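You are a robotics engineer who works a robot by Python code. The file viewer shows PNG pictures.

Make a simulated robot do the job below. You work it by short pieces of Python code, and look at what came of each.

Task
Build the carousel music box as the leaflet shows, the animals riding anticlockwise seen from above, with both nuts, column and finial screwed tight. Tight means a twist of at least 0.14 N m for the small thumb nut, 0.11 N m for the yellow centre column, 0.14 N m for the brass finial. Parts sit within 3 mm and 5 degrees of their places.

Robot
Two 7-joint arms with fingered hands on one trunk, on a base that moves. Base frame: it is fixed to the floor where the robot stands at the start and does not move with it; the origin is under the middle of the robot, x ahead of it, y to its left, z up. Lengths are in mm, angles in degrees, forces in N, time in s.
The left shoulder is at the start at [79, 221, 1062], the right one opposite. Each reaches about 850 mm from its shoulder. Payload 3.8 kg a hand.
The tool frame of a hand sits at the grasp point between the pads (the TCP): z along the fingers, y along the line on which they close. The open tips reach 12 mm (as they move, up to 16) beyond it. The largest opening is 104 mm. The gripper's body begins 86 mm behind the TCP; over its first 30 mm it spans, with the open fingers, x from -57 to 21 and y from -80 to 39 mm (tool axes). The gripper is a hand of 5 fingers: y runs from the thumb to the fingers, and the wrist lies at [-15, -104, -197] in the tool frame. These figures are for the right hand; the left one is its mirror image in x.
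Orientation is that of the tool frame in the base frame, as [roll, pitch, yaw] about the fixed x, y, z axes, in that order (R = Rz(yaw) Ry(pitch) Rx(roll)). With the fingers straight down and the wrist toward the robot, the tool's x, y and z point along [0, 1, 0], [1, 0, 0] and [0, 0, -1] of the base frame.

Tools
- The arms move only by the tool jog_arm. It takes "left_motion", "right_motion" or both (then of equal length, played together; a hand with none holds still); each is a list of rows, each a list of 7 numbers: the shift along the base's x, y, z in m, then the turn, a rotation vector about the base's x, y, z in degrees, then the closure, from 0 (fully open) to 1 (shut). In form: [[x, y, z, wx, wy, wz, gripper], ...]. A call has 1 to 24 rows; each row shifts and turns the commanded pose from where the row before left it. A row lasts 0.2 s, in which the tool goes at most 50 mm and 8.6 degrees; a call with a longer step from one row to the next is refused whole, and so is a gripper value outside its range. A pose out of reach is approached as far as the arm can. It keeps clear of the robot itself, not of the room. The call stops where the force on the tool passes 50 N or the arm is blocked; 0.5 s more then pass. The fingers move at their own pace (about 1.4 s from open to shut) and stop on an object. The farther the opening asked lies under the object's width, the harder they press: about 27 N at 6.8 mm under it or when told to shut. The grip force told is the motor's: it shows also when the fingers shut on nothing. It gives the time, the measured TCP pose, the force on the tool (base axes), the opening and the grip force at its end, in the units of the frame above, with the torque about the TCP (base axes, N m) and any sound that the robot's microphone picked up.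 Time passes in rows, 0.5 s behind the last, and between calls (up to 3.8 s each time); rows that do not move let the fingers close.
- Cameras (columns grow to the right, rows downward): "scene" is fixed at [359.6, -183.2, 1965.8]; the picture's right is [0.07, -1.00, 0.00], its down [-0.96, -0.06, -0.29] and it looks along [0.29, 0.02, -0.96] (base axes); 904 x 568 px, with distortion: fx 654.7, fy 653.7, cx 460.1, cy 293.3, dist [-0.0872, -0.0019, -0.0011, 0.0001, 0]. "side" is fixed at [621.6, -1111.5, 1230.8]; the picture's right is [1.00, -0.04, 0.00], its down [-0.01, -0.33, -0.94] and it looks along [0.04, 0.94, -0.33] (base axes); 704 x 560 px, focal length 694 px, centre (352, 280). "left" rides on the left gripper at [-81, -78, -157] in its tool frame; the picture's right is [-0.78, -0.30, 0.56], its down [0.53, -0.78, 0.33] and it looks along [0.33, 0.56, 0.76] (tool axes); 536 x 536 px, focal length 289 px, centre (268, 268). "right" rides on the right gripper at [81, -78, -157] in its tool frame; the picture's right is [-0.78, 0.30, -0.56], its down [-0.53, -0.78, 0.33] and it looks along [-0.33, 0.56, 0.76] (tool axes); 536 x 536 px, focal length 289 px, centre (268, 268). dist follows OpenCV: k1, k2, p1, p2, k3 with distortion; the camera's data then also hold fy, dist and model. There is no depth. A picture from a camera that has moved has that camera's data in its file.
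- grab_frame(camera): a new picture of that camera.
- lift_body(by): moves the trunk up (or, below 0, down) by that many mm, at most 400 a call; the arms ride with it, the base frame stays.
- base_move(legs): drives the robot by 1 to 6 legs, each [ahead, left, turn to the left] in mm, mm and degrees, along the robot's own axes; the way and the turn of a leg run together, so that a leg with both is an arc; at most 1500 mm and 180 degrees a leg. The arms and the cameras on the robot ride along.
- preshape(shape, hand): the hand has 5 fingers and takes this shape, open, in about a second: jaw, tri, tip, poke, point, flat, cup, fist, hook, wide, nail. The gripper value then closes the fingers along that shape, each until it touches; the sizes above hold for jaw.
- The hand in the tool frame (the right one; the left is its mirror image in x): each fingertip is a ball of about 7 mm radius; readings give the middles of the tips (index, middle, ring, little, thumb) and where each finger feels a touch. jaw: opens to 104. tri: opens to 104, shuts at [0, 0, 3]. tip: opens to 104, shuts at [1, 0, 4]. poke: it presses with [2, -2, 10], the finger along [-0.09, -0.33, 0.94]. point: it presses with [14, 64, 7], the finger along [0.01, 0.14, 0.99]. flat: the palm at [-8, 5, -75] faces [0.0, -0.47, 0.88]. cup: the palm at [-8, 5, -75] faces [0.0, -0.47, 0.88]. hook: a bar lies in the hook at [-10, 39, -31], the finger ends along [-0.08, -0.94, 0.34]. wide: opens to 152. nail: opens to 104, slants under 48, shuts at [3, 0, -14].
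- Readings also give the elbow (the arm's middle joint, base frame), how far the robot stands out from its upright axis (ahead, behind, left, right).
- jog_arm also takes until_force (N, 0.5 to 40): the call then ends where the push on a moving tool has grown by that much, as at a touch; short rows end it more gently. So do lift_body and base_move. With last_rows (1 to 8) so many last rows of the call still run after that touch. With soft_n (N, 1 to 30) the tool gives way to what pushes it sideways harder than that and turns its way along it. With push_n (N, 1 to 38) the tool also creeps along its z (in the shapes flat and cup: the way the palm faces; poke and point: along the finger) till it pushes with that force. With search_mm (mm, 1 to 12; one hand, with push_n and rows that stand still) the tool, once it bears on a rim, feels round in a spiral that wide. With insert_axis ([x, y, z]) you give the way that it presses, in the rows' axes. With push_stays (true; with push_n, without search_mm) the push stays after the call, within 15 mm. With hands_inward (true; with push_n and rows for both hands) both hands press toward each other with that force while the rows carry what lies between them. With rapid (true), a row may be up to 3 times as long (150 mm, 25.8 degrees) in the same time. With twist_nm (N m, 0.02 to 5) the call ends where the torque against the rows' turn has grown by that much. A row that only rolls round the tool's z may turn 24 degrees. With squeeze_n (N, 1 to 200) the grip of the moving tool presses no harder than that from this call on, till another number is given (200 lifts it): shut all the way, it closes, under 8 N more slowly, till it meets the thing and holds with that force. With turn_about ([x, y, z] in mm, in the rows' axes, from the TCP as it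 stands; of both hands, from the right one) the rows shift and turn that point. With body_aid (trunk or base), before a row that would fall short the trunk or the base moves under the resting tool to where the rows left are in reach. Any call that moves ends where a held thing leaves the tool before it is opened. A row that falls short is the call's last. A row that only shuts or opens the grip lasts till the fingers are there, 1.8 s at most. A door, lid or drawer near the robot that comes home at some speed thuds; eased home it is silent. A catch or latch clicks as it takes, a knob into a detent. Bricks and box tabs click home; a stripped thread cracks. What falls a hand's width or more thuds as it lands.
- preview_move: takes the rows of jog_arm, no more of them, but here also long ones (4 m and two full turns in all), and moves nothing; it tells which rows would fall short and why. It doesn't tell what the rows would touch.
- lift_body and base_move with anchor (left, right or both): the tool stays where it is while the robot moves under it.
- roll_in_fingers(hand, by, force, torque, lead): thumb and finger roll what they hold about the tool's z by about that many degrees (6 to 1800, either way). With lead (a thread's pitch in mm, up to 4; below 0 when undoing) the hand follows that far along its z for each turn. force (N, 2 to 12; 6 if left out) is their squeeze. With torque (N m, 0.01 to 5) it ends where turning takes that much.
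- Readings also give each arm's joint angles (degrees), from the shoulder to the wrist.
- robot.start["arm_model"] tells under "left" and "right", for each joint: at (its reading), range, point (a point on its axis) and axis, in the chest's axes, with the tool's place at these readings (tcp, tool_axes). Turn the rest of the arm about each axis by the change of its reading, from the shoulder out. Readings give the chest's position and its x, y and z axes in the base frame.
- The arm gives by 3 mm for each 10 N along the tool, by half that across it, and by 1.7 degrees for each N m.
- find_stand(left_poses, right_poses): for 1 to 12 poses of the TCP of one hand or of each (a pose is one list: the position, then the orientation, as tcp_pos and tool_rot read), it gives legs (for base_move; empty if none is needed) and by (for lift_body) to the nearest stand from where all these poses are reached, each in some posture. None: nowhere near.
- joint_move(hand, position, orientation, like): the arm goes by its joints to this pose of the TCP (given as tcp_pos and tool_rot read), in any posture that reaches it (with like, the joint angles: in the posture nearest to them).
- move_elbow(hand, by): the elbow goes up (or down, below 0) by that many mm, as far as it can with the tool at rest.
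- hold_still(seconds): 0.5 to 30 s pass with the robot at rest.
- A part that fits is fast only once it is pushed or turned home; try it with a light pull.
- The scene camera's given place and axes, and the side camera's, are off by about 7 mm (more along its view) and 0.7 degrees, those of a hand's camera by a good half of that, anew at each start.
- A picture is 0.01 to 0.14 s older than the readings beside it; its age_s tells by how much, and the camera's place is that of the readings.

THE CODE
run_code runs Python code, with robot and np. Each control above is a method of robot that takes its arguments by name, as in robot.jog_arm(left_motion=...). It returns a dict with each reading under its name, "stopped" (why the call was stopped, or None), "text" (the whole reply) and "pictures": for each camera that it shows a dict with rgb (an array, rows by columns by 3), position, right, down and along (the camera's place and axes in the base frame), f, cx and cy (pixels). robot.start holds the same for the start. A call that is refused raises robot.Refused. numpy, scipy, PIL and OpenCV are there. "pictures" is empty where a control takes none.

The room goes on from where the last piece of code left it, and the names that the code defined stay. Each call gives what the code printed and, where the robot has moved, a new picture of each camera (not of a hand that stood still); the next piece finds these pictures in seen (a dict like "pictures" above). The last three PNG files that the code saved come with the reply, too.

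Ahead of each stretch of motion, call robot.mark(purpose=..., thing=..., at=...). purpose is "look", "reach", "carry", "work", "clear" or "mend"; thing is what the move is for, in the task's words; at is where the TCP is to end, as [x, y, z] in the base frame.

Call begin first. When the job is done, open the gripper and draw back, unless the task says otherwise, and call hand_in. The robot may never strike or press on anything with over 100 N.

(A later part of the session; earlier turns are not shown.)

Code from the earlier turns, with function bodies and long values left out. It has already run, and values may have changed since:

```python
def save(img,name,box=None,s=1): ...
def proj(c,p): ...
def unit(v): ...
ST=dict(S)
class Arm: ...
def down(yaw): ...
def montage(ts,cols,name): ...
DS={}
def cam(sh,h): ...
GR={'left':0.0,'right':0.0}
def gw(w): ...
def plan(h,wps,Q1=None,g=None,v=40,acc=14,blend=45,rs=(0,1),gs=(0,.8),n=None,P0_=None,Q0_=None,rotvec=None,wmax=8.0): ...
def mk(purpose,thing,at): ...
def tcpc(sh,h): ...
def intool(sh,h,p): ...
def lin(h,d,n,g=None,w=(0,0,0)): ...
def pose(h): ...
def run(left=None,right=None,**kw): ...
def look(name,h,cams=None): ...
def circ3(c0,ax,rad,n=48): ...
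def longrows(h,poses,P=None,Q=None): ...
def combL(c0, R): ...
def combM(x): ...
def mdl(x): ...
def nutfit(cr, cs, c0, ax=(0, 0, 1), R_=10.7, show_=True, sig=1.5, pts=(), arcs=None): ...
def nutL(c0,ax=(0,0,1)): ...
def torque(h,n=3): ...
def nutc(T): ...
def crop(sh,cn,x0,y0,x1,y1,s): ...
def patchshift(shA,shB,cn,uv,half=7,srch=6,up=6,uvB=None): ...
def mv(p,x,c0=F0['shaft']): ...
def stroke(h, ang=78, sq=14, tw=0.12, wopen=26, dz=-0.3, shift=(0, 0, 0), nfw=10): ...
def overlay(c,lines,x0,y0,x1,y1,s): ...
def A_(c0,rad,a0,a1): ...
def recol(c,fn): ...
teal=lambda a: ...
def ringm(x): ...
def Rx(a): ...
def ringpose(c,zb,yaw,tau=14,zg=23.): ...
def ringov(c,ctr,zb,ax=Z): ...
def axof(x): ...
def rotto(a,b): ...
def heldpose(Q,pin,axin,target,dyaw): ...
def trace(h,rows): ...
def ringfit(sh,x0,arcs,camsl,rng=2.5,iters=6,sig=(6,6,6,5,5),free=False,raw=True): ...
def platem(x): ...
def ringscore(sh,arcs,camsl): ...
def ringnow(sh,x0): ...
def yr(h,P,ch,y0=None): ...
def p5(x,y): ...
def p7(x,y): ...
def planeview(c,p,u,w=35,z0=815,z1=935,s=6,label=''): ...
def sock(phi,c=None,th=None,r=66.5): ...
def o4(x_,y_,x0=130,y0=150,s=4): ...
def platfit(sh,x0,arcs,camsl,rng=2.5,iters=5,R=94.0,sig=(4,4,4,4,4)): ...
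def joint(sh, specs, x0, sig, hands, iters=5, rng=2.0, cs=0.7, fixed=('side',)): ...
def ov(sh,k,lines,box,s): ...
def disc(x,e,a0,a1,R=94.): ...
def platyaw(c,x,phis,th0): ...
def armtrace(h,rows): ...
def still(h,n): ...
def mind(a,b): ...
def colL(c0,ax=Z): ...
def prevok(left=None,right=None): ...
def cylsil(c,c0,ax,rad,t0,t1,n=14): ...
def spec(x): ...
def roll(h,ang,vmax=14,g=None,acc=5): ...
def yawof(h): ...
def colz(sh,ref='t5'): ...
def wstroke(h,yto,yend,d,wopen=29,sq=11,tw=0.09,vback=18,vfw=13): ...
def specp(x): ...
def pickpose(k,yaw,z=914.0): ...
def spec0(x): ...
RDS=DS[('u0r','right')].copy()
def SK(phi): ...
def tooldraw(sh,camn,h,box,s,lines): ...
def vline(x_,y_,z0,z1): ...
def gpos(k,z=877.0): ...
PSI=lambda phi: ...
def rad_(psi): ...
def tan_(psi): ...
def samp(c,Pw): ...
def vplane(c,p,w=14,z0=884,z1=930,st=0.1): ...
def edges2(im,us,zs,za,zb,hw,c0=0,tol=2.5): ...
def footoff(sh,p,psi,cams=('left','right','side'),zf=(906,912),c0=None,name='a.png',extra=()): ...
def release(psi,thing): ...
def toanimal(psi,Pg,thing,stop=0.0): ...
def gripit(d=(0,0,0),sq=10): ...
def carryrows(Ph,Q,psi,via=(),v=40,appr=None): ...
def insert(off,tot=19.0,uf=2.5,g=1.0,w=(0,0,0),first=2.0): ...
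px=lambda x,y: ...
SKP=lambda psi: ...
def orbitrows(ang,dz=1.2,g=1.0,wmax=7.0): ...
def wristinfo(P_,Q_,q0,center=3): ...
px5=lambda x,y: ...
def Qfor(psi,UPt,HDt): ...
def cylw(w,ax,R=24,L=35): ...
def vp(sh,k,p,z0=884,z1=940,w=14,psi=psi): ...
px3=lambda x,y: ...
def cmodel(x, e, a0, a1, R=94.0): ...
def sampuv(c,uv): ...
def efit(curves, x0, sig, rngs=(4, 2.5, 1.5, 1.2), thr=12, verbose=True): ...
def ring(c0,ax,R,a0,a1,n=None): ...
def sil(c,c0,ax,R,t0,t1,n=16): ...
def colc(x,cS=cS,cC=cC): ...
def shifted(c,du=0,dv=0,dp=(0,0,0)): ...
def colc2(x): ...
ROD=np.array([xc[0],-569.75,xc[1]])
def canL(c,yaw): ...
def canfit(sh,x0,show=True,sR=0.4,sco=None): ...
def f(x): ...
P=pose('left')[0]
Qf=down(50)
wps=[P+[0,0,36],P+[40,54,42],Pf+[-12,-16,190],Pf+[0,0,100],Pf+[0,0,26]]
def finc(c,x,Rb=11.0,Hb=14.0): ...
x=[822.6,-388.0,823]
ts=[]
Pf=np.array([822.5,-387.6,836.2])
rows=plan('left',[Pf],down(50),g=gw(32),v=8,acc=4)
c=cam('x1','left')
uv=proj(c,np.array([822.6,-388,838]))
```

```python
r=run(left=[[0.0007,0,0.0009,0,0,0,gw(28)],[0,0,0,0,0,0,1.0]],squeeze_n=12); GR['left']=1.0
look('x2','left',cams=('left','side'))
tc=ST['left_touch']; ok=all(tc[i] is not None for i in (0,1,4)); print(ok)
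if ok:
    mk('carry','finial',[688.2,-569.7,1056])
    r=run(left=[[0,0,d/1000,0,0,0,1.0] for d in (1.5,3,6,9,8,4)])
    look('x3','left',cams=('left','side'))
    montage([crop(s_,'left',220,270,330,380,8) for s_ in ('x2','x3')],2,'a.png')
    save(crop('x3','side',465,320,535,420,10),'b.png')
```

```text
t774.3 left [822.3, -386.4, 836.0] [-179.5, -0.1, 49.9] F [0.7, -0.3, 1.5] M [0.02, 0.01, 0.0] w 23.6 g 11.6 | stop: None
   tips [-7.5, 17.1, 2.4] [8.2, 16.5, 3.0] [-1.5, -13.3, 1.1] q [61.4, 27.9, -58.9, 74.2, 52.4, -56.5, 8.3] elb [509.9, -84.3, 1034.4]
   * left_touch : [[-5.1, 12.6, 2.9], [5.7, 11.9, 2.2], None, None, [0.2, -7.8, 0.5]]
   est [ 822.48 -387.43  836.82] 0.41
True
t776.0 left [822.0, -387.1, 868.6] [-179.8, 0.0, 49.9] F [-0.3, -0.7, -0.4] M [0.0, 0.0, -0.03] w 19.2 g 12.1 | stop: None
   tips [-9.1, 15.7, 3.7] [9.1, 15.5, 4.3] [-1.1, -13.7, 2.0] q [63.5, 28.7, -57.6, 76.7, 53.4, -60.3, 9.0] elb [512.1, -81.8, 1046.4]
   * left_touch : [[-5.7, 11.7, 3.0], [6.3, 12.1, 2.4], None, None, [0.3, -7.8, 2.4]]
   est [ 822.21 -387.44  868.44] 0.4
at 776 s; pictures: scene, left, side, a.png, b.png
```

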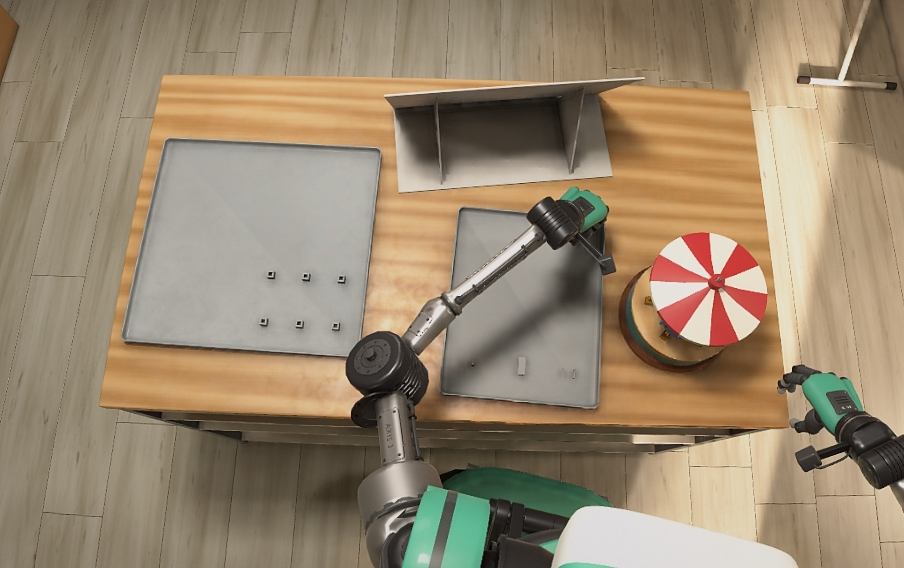

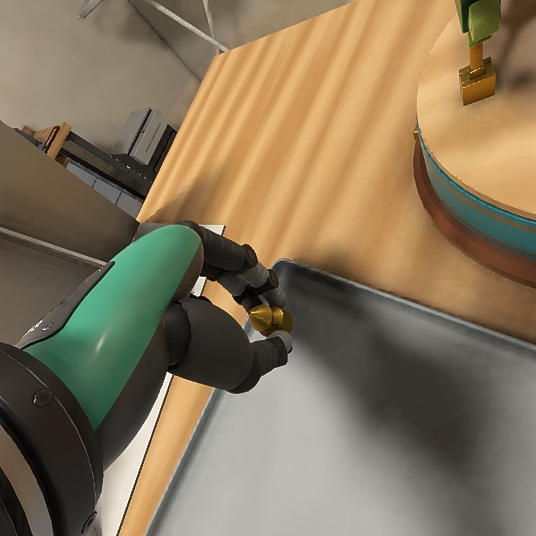

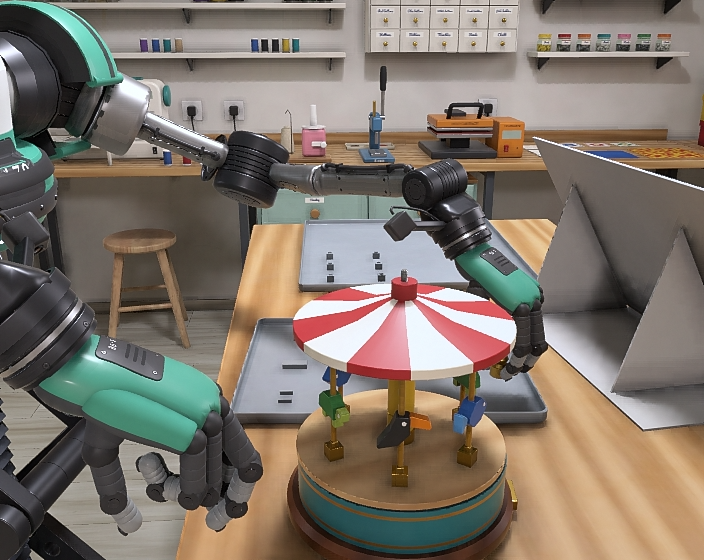

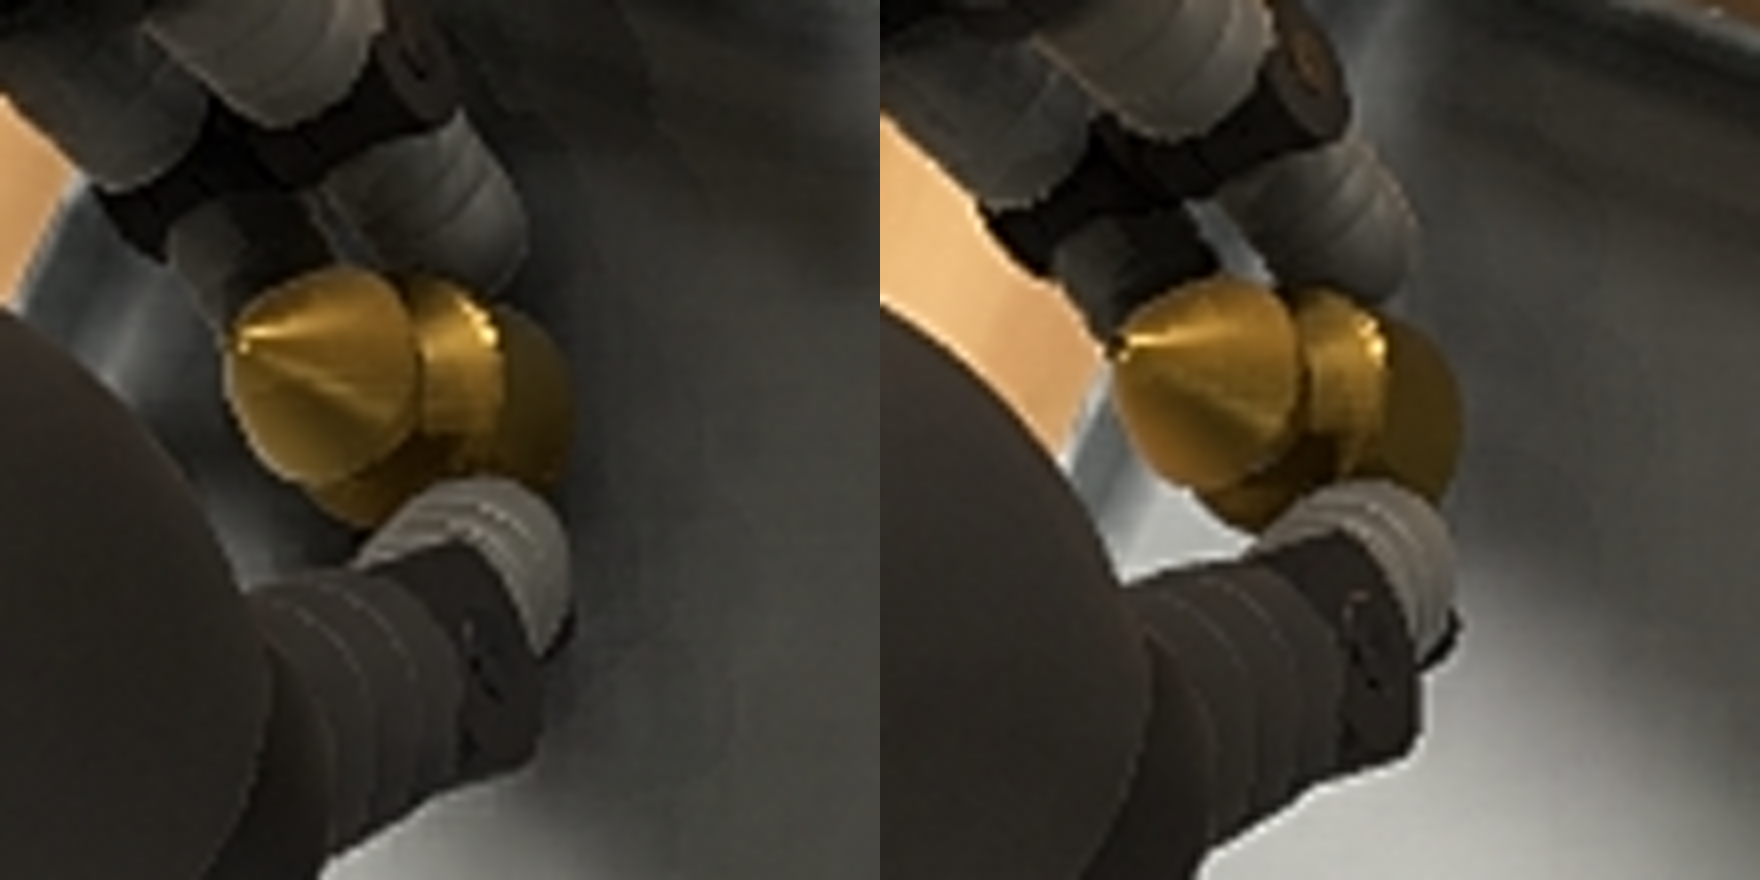

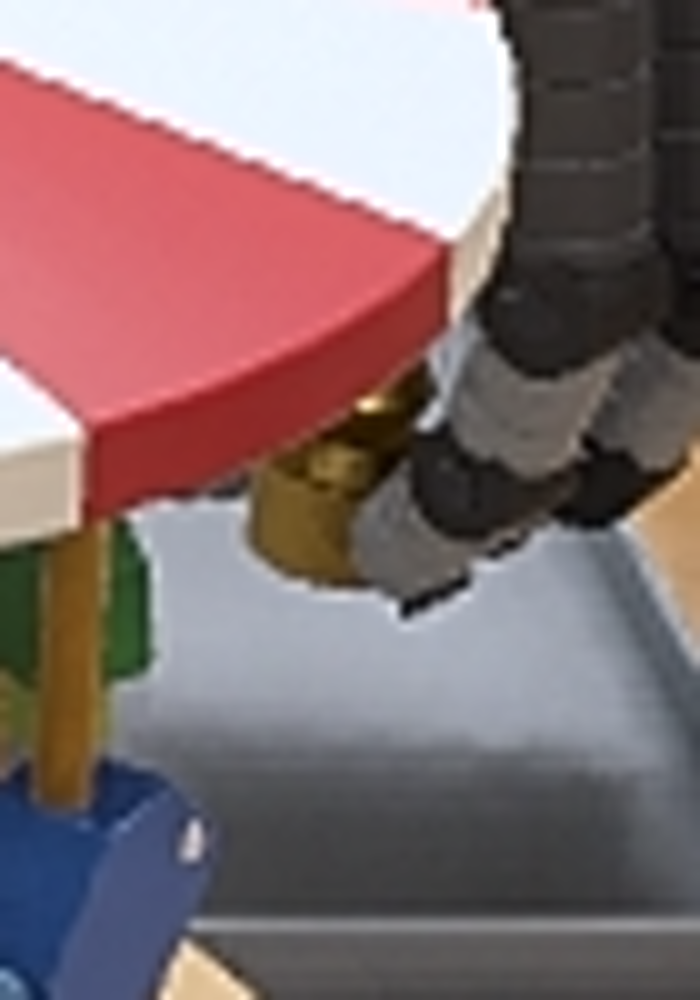

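```python
def finmodel(c,x,g,yaw,side=False):
    ax=axof(x); b=np.array(x[:3]); Hb,zb,Rb,zt,Rc,z0=g
    d=np.degrees(np.arctan2(*(c['position']-b)[[1,0]]))
    o=[(c,ring(b+ax*z0,ax,Rc,d-35,d+75,16)),(c,ring(b+ax*Hb,ax,Rc-0.2,d-30,d+85,16)),(c,ring(b+ax*zb,ax,Rb,d-100,d+100,30))]
    return o
def finfit(sh,x0,g,tipuv=None,free=False,sig=(1.5,1.5,1,4,4)):
    c=cam(sh,'left'); sampuv(c,np.zeros((1,2)))
    if free: f=lambda x:finmodel(c,list(x[:2])+[x0[2],0,0],[x[2],x[3],x[4],g[3],11,x[5]],50); x=efit(f,[x0[0],x0[1],g[0],g[1],g[2],g[5]],[1,1,1,1,.5,.3],rngs=(2.5,1.5,1.2),thr=4)
    else: f=lambda x:finmodel(c,x,g,50); x=efit(f,x0,sig,rngs=(3,2,1.5,1.2),thr=4)
    return x,c,f
P1,Q1=tcpc('x1','left')
g=[12.5,23,9,35,11,0]
x,c,f=finfit('x1',[822.9,-387.6,P1[2]-12.0],g,free=True); print(np.round(x,2))
g=[x[2],x[3],x[4],35,11,x[5]]; b1=np.array([x[0],x[1],P1[2]-12.0]); print('x1 in tool',np.round(Q1.T@(b1-P1),2))
o1=overlay(c,[l for _,l in f(x)]+[circ3(b1+[0,0,35],[0,0,1],0.2,n=4)],235,290,305,350,12)
P3,Q3=tcpc('x3','left'); b0=P3+Q3@np.array([0,1.5,12.3])
x,c,f=finfit('x3',list(b0)+[0,0],g); print(np.round(x,2)); ax=axof(x)
Bf=Q3.T@(x[:3]-P3); Af=Q3.T@ax; print('x3 in tool',np.round(Bf,2),np.round(np.degrees(Af[:2]),2))
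o2=overlay(c,[l for _,l in f(x)]+[circ3(x[:3]+ax*35,ax,0.2,n=4)],235,290,305,350,12)
save(np.hstack([o1,o2]),'a.png')
```

```text
16:0.00/0.10 15:-0.11/0.21 30:-0.01/0.12 | sd [0.28 0.07 0.47 0.42 0.08 0.44]
[ 823.86 -388.17   11.6    21.71    9.07    0.16]
x1 in tool [ 0.96  1.94 11.99]
15:0.01/0.09 13:-0.07/0.48 30:0.01/0.22 | sd [0.78 0.15 1.32 0.55 0.47]
[ 824.01 -388.5   855.46    3.61   -0.74]
x3 in tool [ 0.56  2.11 12.88] [1.59 2.93]
at 776 s; pictures: a.png
```

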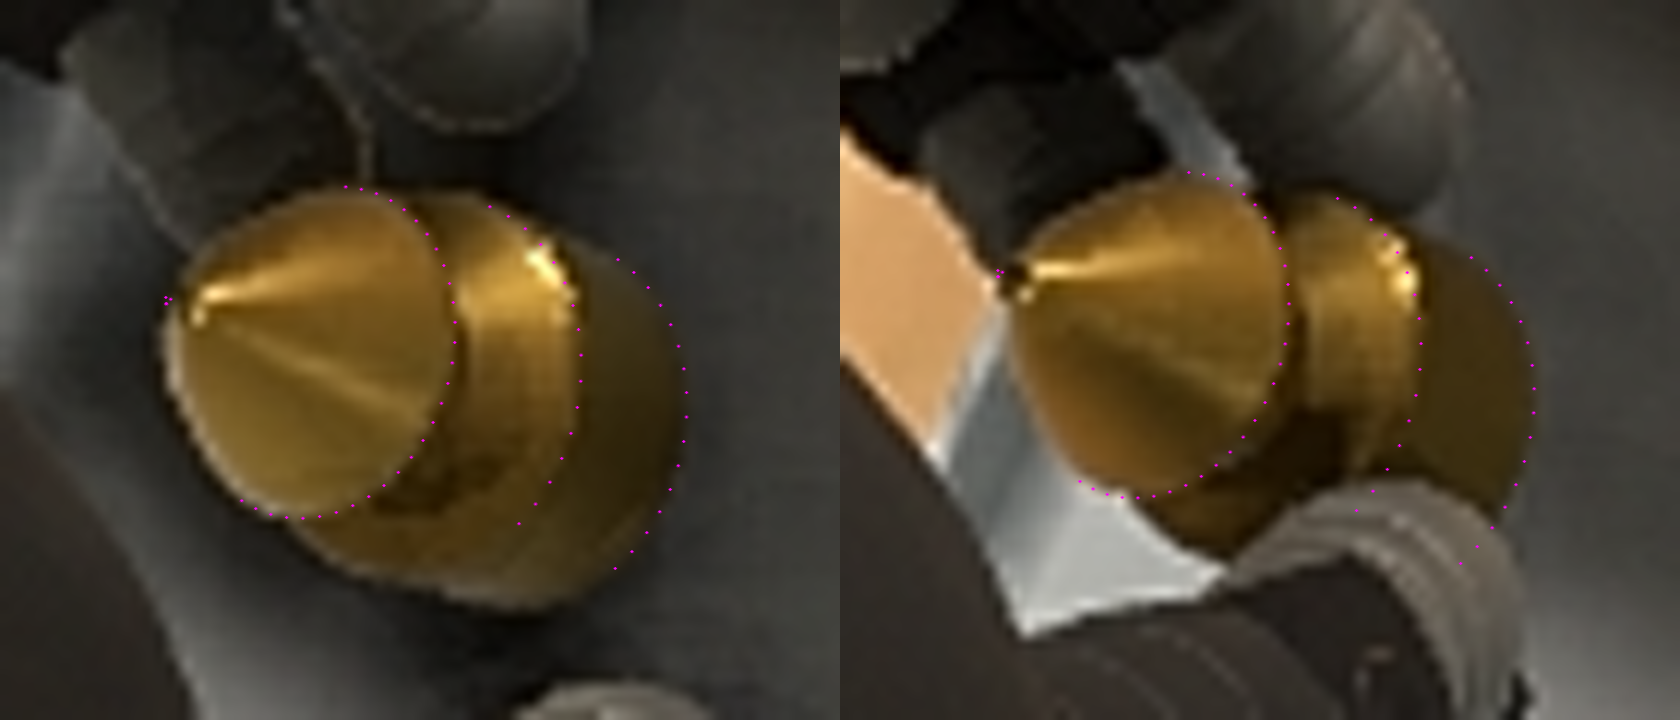

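```python
Af=unit(np.array([np.radians(1.7),np.radians(2.9),-1])); Bf=np.array([0.1,1.4,12.5])
Q0=down(85); Qt=rotto(Q0@Af,np.array([0,0,1.]))@Q0
Pt=np.array([688.1,-569.5,1049+4.0])-Qt@Bf
P=pose('left')[0]
wps=[P+[-5,-5,110],np.array([775,-455,1080.]),Pt+[12,16,17],Pt]
rows=plan('left',wps,Qt,v=34,acc=7,rs=(0.3,0.9))
for p_,q_ in trace('left',rows): print(np.round(p_),'r %.0f'%np.hypot(*(p_[:2]-ROD[:2])),'cam r %.0f'%np.hypot(*((p_+q_@np.array([-81,-78,-157.]))[:2]-ROD[:2])),'z %.0f'%(p_[2]+157))
assert len(rows)<=24 and prevok(left=rows)
r=run(left=rows)
look('x4','left',cams=('left','right','side','scene')); DS[('x4','right')]=RDS.copy()
save(crop('x4','side',365,215,445,305,11),'b.png'); save(crop('x4','left',230,280,340,380,9),'a.png')
```

```text
[ 822. -388.  875.] r 226 cam r 171 z 1032
[ 821. -389.  889.] r 225 cam r 171 z 1046
[ 820. -389.  910.] r 224 cam r 169 z 1067
[ 819. -391.  938.] r 222 cam r 168 z 1095
[ 815. -396.  971.] r 215 cam r 162 z 1128
[ 807. -408. 1002.] r 201 cam r 142 z 1159
[ 796. -424. 1030.] r 181 cam r 116 z 1187
[ 784. -442. 1056.] r 160 cam r 89 z 1213
[ 767. -465. 1075.] r 132 cam r 61 z 1232
[ 747. -491. 1081.] r 99 cam r 47 z 1238
[ 726. -518. 1082.] r 65 cam r 62 z 1239
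[ 709. -540. 1081.] r 37 cam r 86 z 1238
[ 696. -556. 1077.] r 16 cam r 106 z 1234
[ 689. -566. 1070.] r 4 cam r 117 z 1227
[ 686. -570. 1065.] r 2 cam r 123 z 1222
t779.4 left [685.9, -569.7, 1065.5] [177.3, -1.8, 85.2] F [-0.5, 0.1, -0.9] M [0.02, 0.0, 0.02] w 19.4 g 12.3 | stop: None
   tips [-8.3, 16.3, 2.6] [9.2, 15.7, 3.1] [-1.1, -13.7, 2.0] q [94.2, 0.5, -73.9, 82.0, 44.9, -100.7, 75.7] elb [547.2, -234.4, 1172.8]
   * left_touch : [[-4.5, 11.8, 2.9], [5.9, 12.5, 3.2], None, None, [0.2, -8.1, 1.4]]
   est [ 685.94 -569.72 1065.47] 0.77
at 779 s; pictures: scene, left, side, b.png, a.png
```

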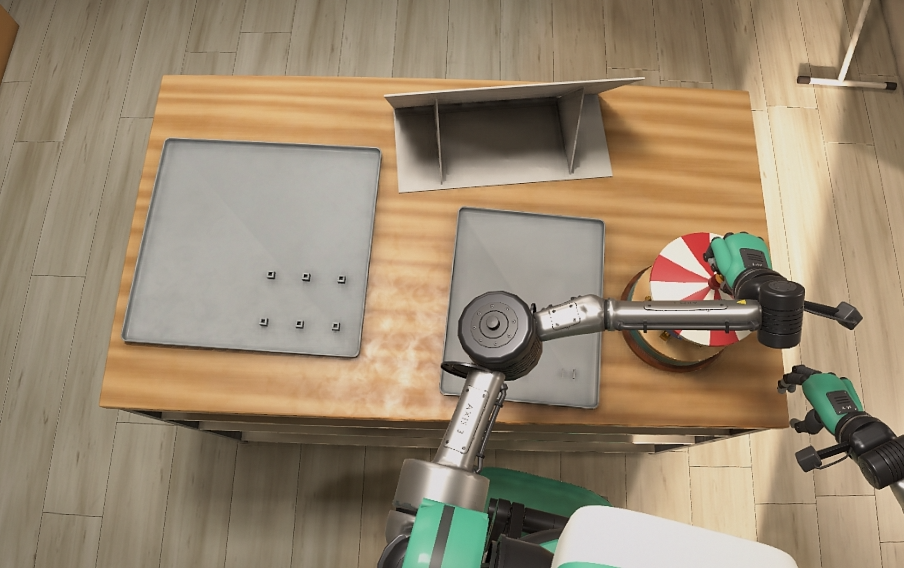

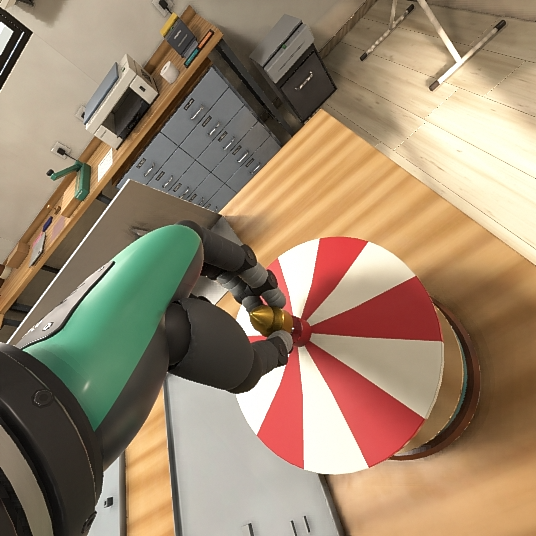

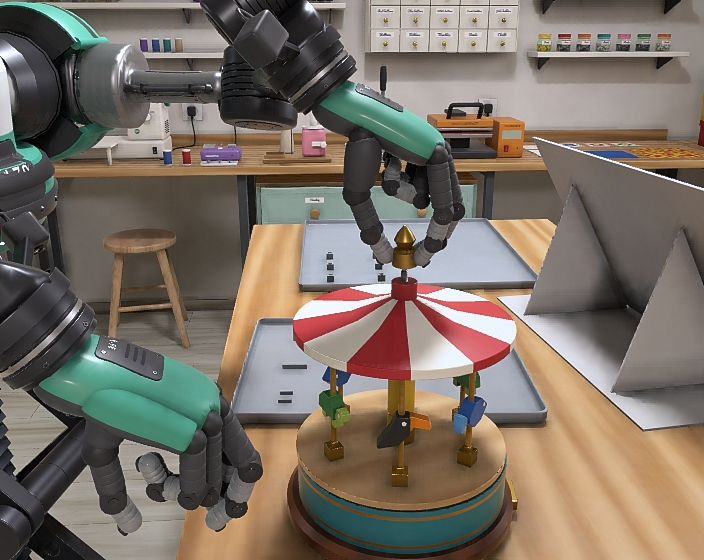

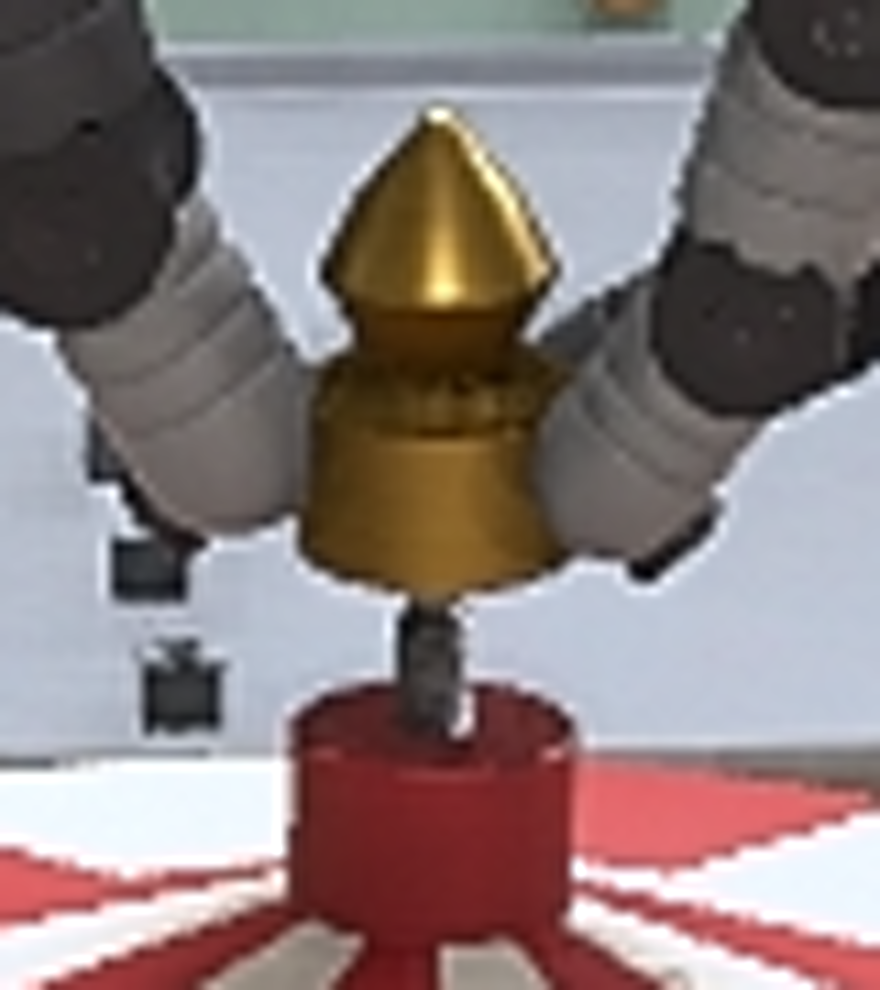

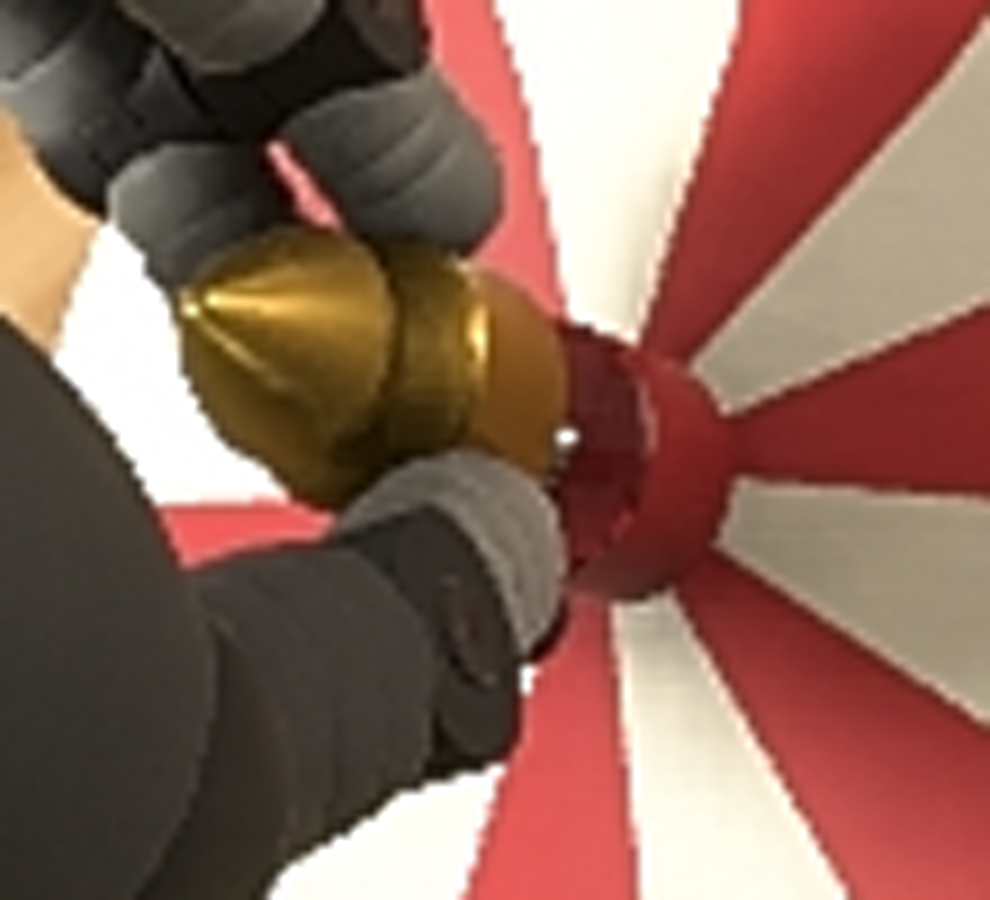

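```python
print(pose('left')[0],ST['left_tool_rot'],ST['left_tcp_pos'])
print({k:v for k,v in ST.items() if k.startswith('left')})
cL=cam('x4','left'); cS=cam('x4','side')
u=np.array(proj(cS,ROD)).ravel(); print(u, np.array(proj(cL,ROD)))
save(crop('x4','side',int(u[0])-40,int(u[1])-50,int(u[0])+40,int(u[1])+30,11),'a.png')
save(crop('x4','left',0,0,536,536,2),'b.png')
```

```text
[ 686.03 -570.4  1065.01] [177.3, -1.8, 85.2] [685.9, -569.7, 1065.5]
{'left_tcp_pos': [685.9, -569.7, 1065.5], 'left_tool_rot': [177.3, -1.8, 85.2], 'left_ft_force': [-0.5, 0.1, -0.9], 'left_moment': [0.02, 0.0, 0.02], 'left_width': 19.4, 'left_grasp_force': 12.3, 'left_shape': 'tri', 'left_fingertips': [[-8.3, 16.3, 2.6], [9.2, 15.7, 3.1], [24.4, -4.4, -66.5], [37.0, -6.4, -70.5], [-1.1, -13.7, 2.0]], 'left_joint angles': [94.2, 0.5, -73.9, 82.0, 44.9, -100.7, 75.7], 'left_elbow': [547.2, -234.4, 1172.8], "left joints allow a turn about the tool's z of": [130.0, -50.0], 'left_touch': [[-4.5, 11.8, 2.9], [5.9, 12.5, 3.2], None, None, [0.2, -8.1, 1.4]], 'left_mean force': [-0.16, -0.09, 0.29]}
[404.09 269.28] [282.47 326.28]
at 779 s; pictures: a.png, b.png
```

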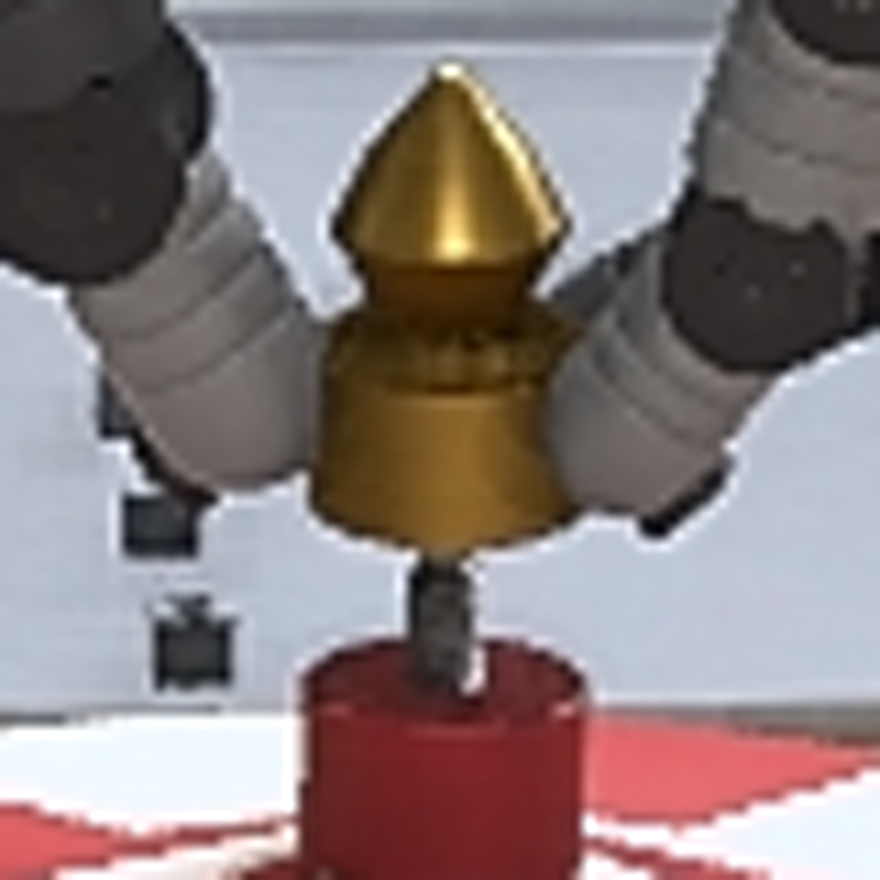

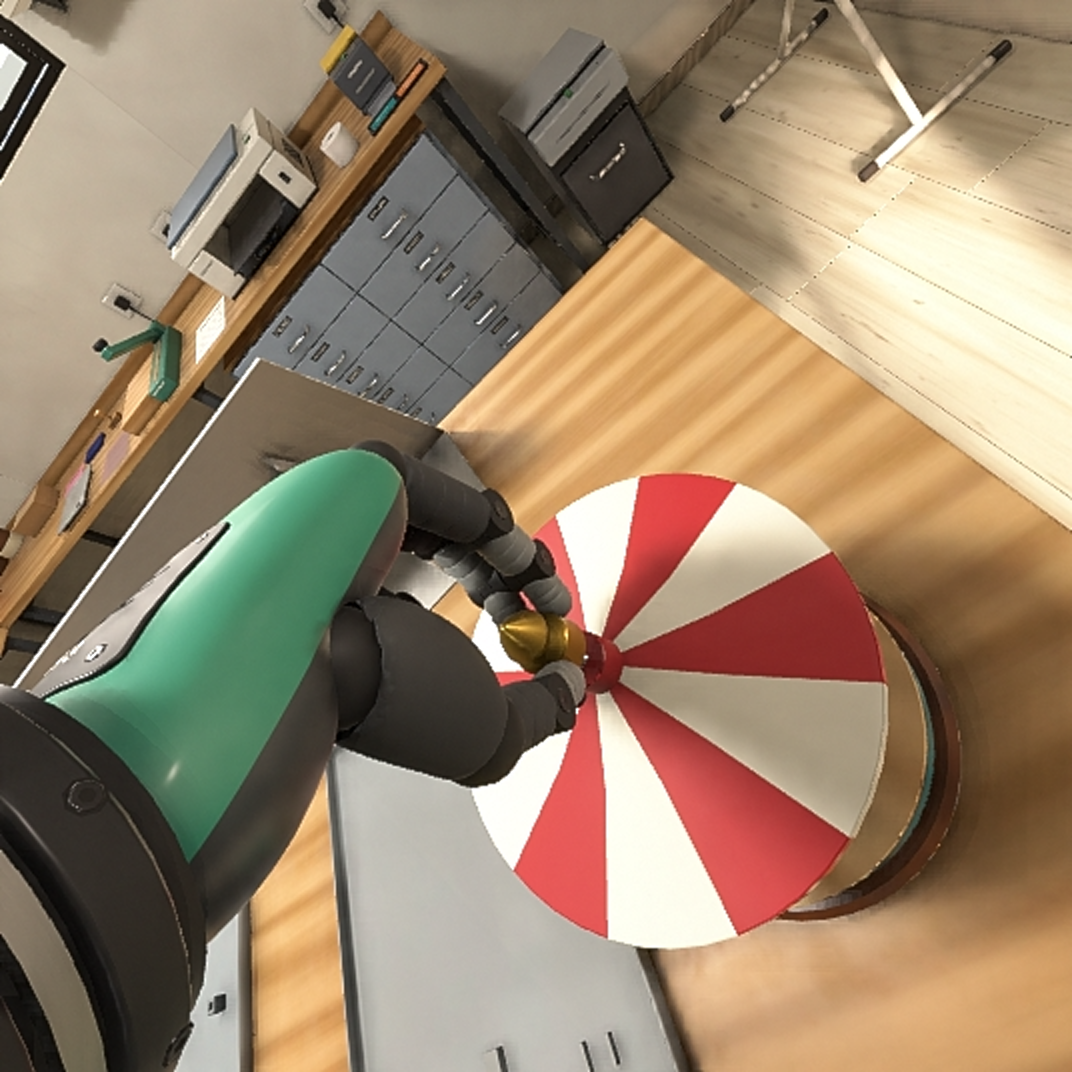

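```python
cL=cam('x4','left'); cS=cam('x4','side'); sampuv(cL,np.zeros((1,2))); sampuv(cS,np.zeros((1,2)))
P,Q=pose('left'); b=P+Q@np.array(Bf); print('pred bottom',b, Q@np.array([0,0,-1]))
xf,c,f=finfit('x4',[*b,0,0],g,sig=(1.5,1.5,0.5,1.5,1.5)); print('finial',np.round(xf,2))
xc=efit(lambda x:canL(cL,85)(x),[ROD[0],ROD[1],995,0,0],[2,2,1,1,1],rngs=(3,2,1.5,1.2)); print('canopy',np.round(xc,2), np.array(xc[:3])+axof(xc)*54)
Ls=[l for _,l in f(xf)]+[l for _,l in canL(cL,85)(xc)]
save(overlay(cL,Ls,240,290,330,365,12),'a.png')
save(crop('x4','left',240,290,330,365,12),'b.png')
print(cL['position'])
```

```text
pred bottom [ 688.05 -570.08 1052.6 ] [-0.05 -0.03  1.  ]
14:0.01/0.13 16:0.07/0.31 29:-0.01/0.17 | sd [0.36 0.24 0.53 0.6  0.35]
finial [ 688.5  -569.64 1052.47   -0.85   -1.88]
30:0.05/0.11 15:-0.29/0.30 15:0.03/0.28 36:-0.01/0.12 10:0.11/0.38 7:0.61/0.61 11:-0.47/0.58 | sd [0.05 0.07 0.11 0.14 0.14]
canopy [ 688.69 -568.69  994.68   -0.3    -0.64] [ 688.41 -569.29 1048.67]
[ 592.69 -652.03 1220.14]
at 779 s; pictures: a.png, b.png
```

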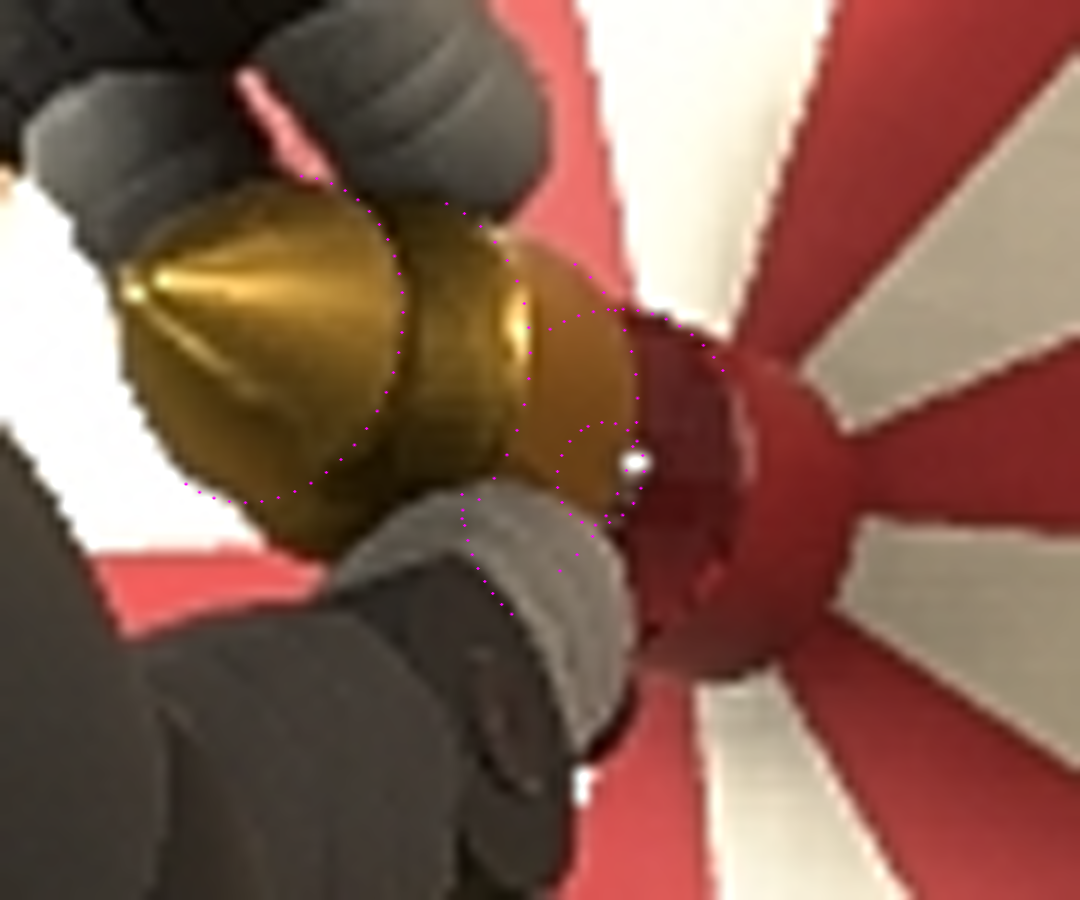

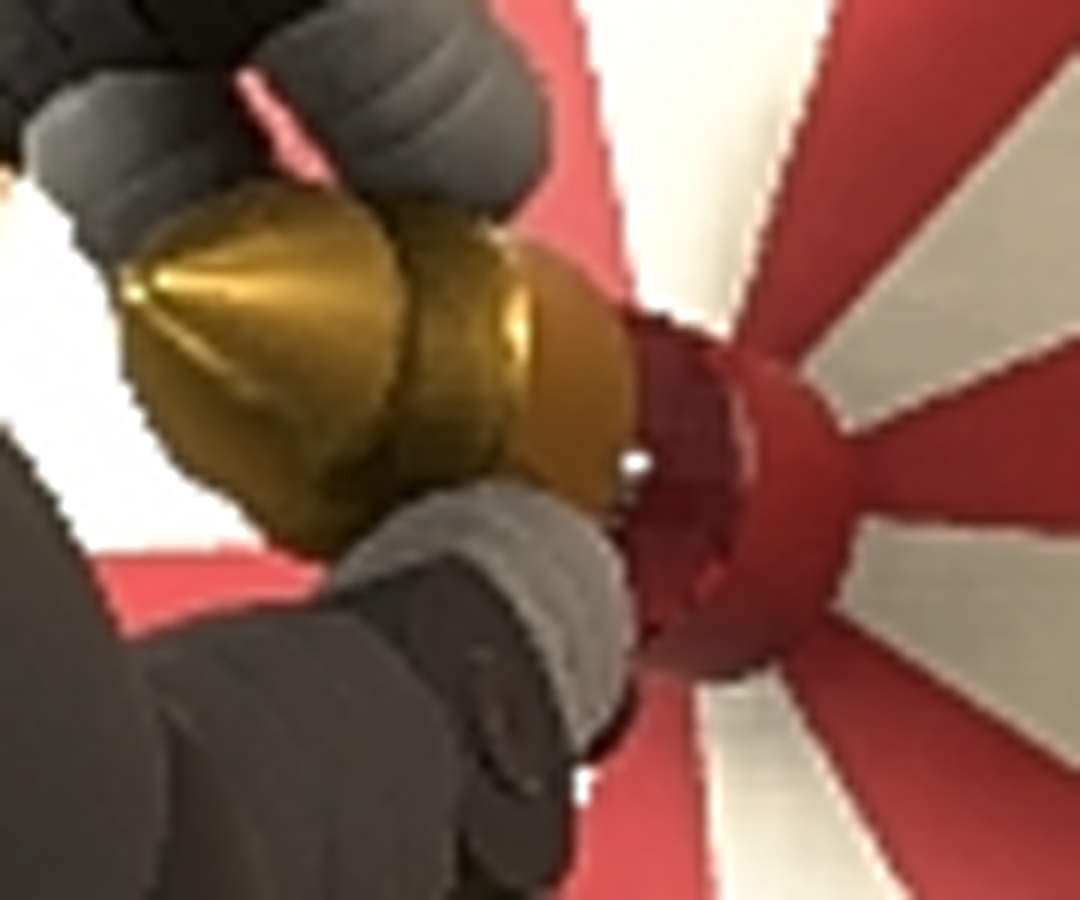

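```python
P,Q=pose('left')
mk('carry','brass finial',P+[0,0.3,-9])
rows=lin('left',[-0.1,0.3,-2.0],1)+lin('left',[0,0,-9.9],11)
print(prevok(left=rows))
r=run(left=rows,until_force=3)
look('y0','left')
print(r['text'][:1200])
u=np.array(proj(cS,ROD)).ravel()
save(crop('y0','side',int(u[0])-40,int(u[1])-50,int(u[0])+40,int(u[1])+30,11),'a.png')
save(crop('y0','left',240,290,330,365,12),'b.png')
```

```text
True
t782.5 left [686.0, -569.2, 1054.2] [177.4, -1.6, 85.2] F [0.3, 0.2, 1.2] M [0.0, 0.0, -0.01] w 19.3 g 12.5 | stop: stopped in row 12 (left hand): the force on the tool changed by as much as was asked; the commanded pose now lies on the row's line, as far along as the tool got
   tips [-8.3, 16.3, 2.6] [9.2, 15.7, 3.1] [0.0, -12.8, 2.0] q [93.1, 0.8, -74.5, 82.6, 44.2, -100.1, 76.1] elb [545.3, -232.8, 1168.1]
   * left_touch : [[-5.1, 12.1, 3.5], [6.1, 12.3, 2.5], None, None, [-0.1, -7.5, 1.8]]
   est [ 686.  -569.2 1054.2] 0.89
time: 782.5
left_tcp_pos: [686.0, -569.2, 1054.2]
left_tool_rot: [177.4, -1.6, 85.2]
left_ft_force: [0.3, 0.2, 1.2]
left_moment: [0.0, 0.0, -0.01]
left_width: 19.3
left_grasp_force: 12.5
left_shape: tri
left_fingertips: [[-8.3, 16.3, 2.6], [9.2, 15.7, 3.1], [24.4, -4.4, -66.5], [37.0, -6.4, -70.5], [0.0, -12.8, 2.0]]
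left_touch: [[-5.1, 12.1, 3.5], [6.1, 12.3, 2.5], -, -, [-0.1, -7.5, 1.8]]
left_joint angles: [93.1, 0.8, -74.5, 82.6, 44.2, -100.1, 76.1]
left_elbow: [545.3, -232.8, 1168.1]
right_tcp_pos: [521.3, -723.4, 933.0]
right_tool_rot: [180.0, 0.0, 99.6]
right_ft_force: [-0.1, 0.5, 0.0]
right_moment: [-0.02, 0.0, 0.0]
right_width: 40.6
right_grasp_force: 0.1
right_shape: tri
right_fingertips: [[7.1, 26.6, 3.6], [-8.7, 27.1, 4.4], [-24.8, -7.1, -55.1], [-35.6, -8.1, -61.9], [0.4, -28.2, 2.7]]
right_joint angles: [122.6, 101.4, -123.6, 136.3, 68.3, -53.0, 21.4]
right_elbow: [109.1, -876.8, 1146.5]
left joints allow a turn about the tool's z of: [130.0, -50.0]
trunk travel left (down, up): [-251.0, 205.0]
robot x, y, heading: [187.8, -368.8, -10.2]
stands out: [583.0, 362.0, 340.0, 583.0]
chest position: [184.7, -368.7, 1179.5]
chest axes: [[0.9786, -0.1732, -0.1113], [0.1743, 0
at 783 s; pictures: scene, left, side, a.png, b.png
```

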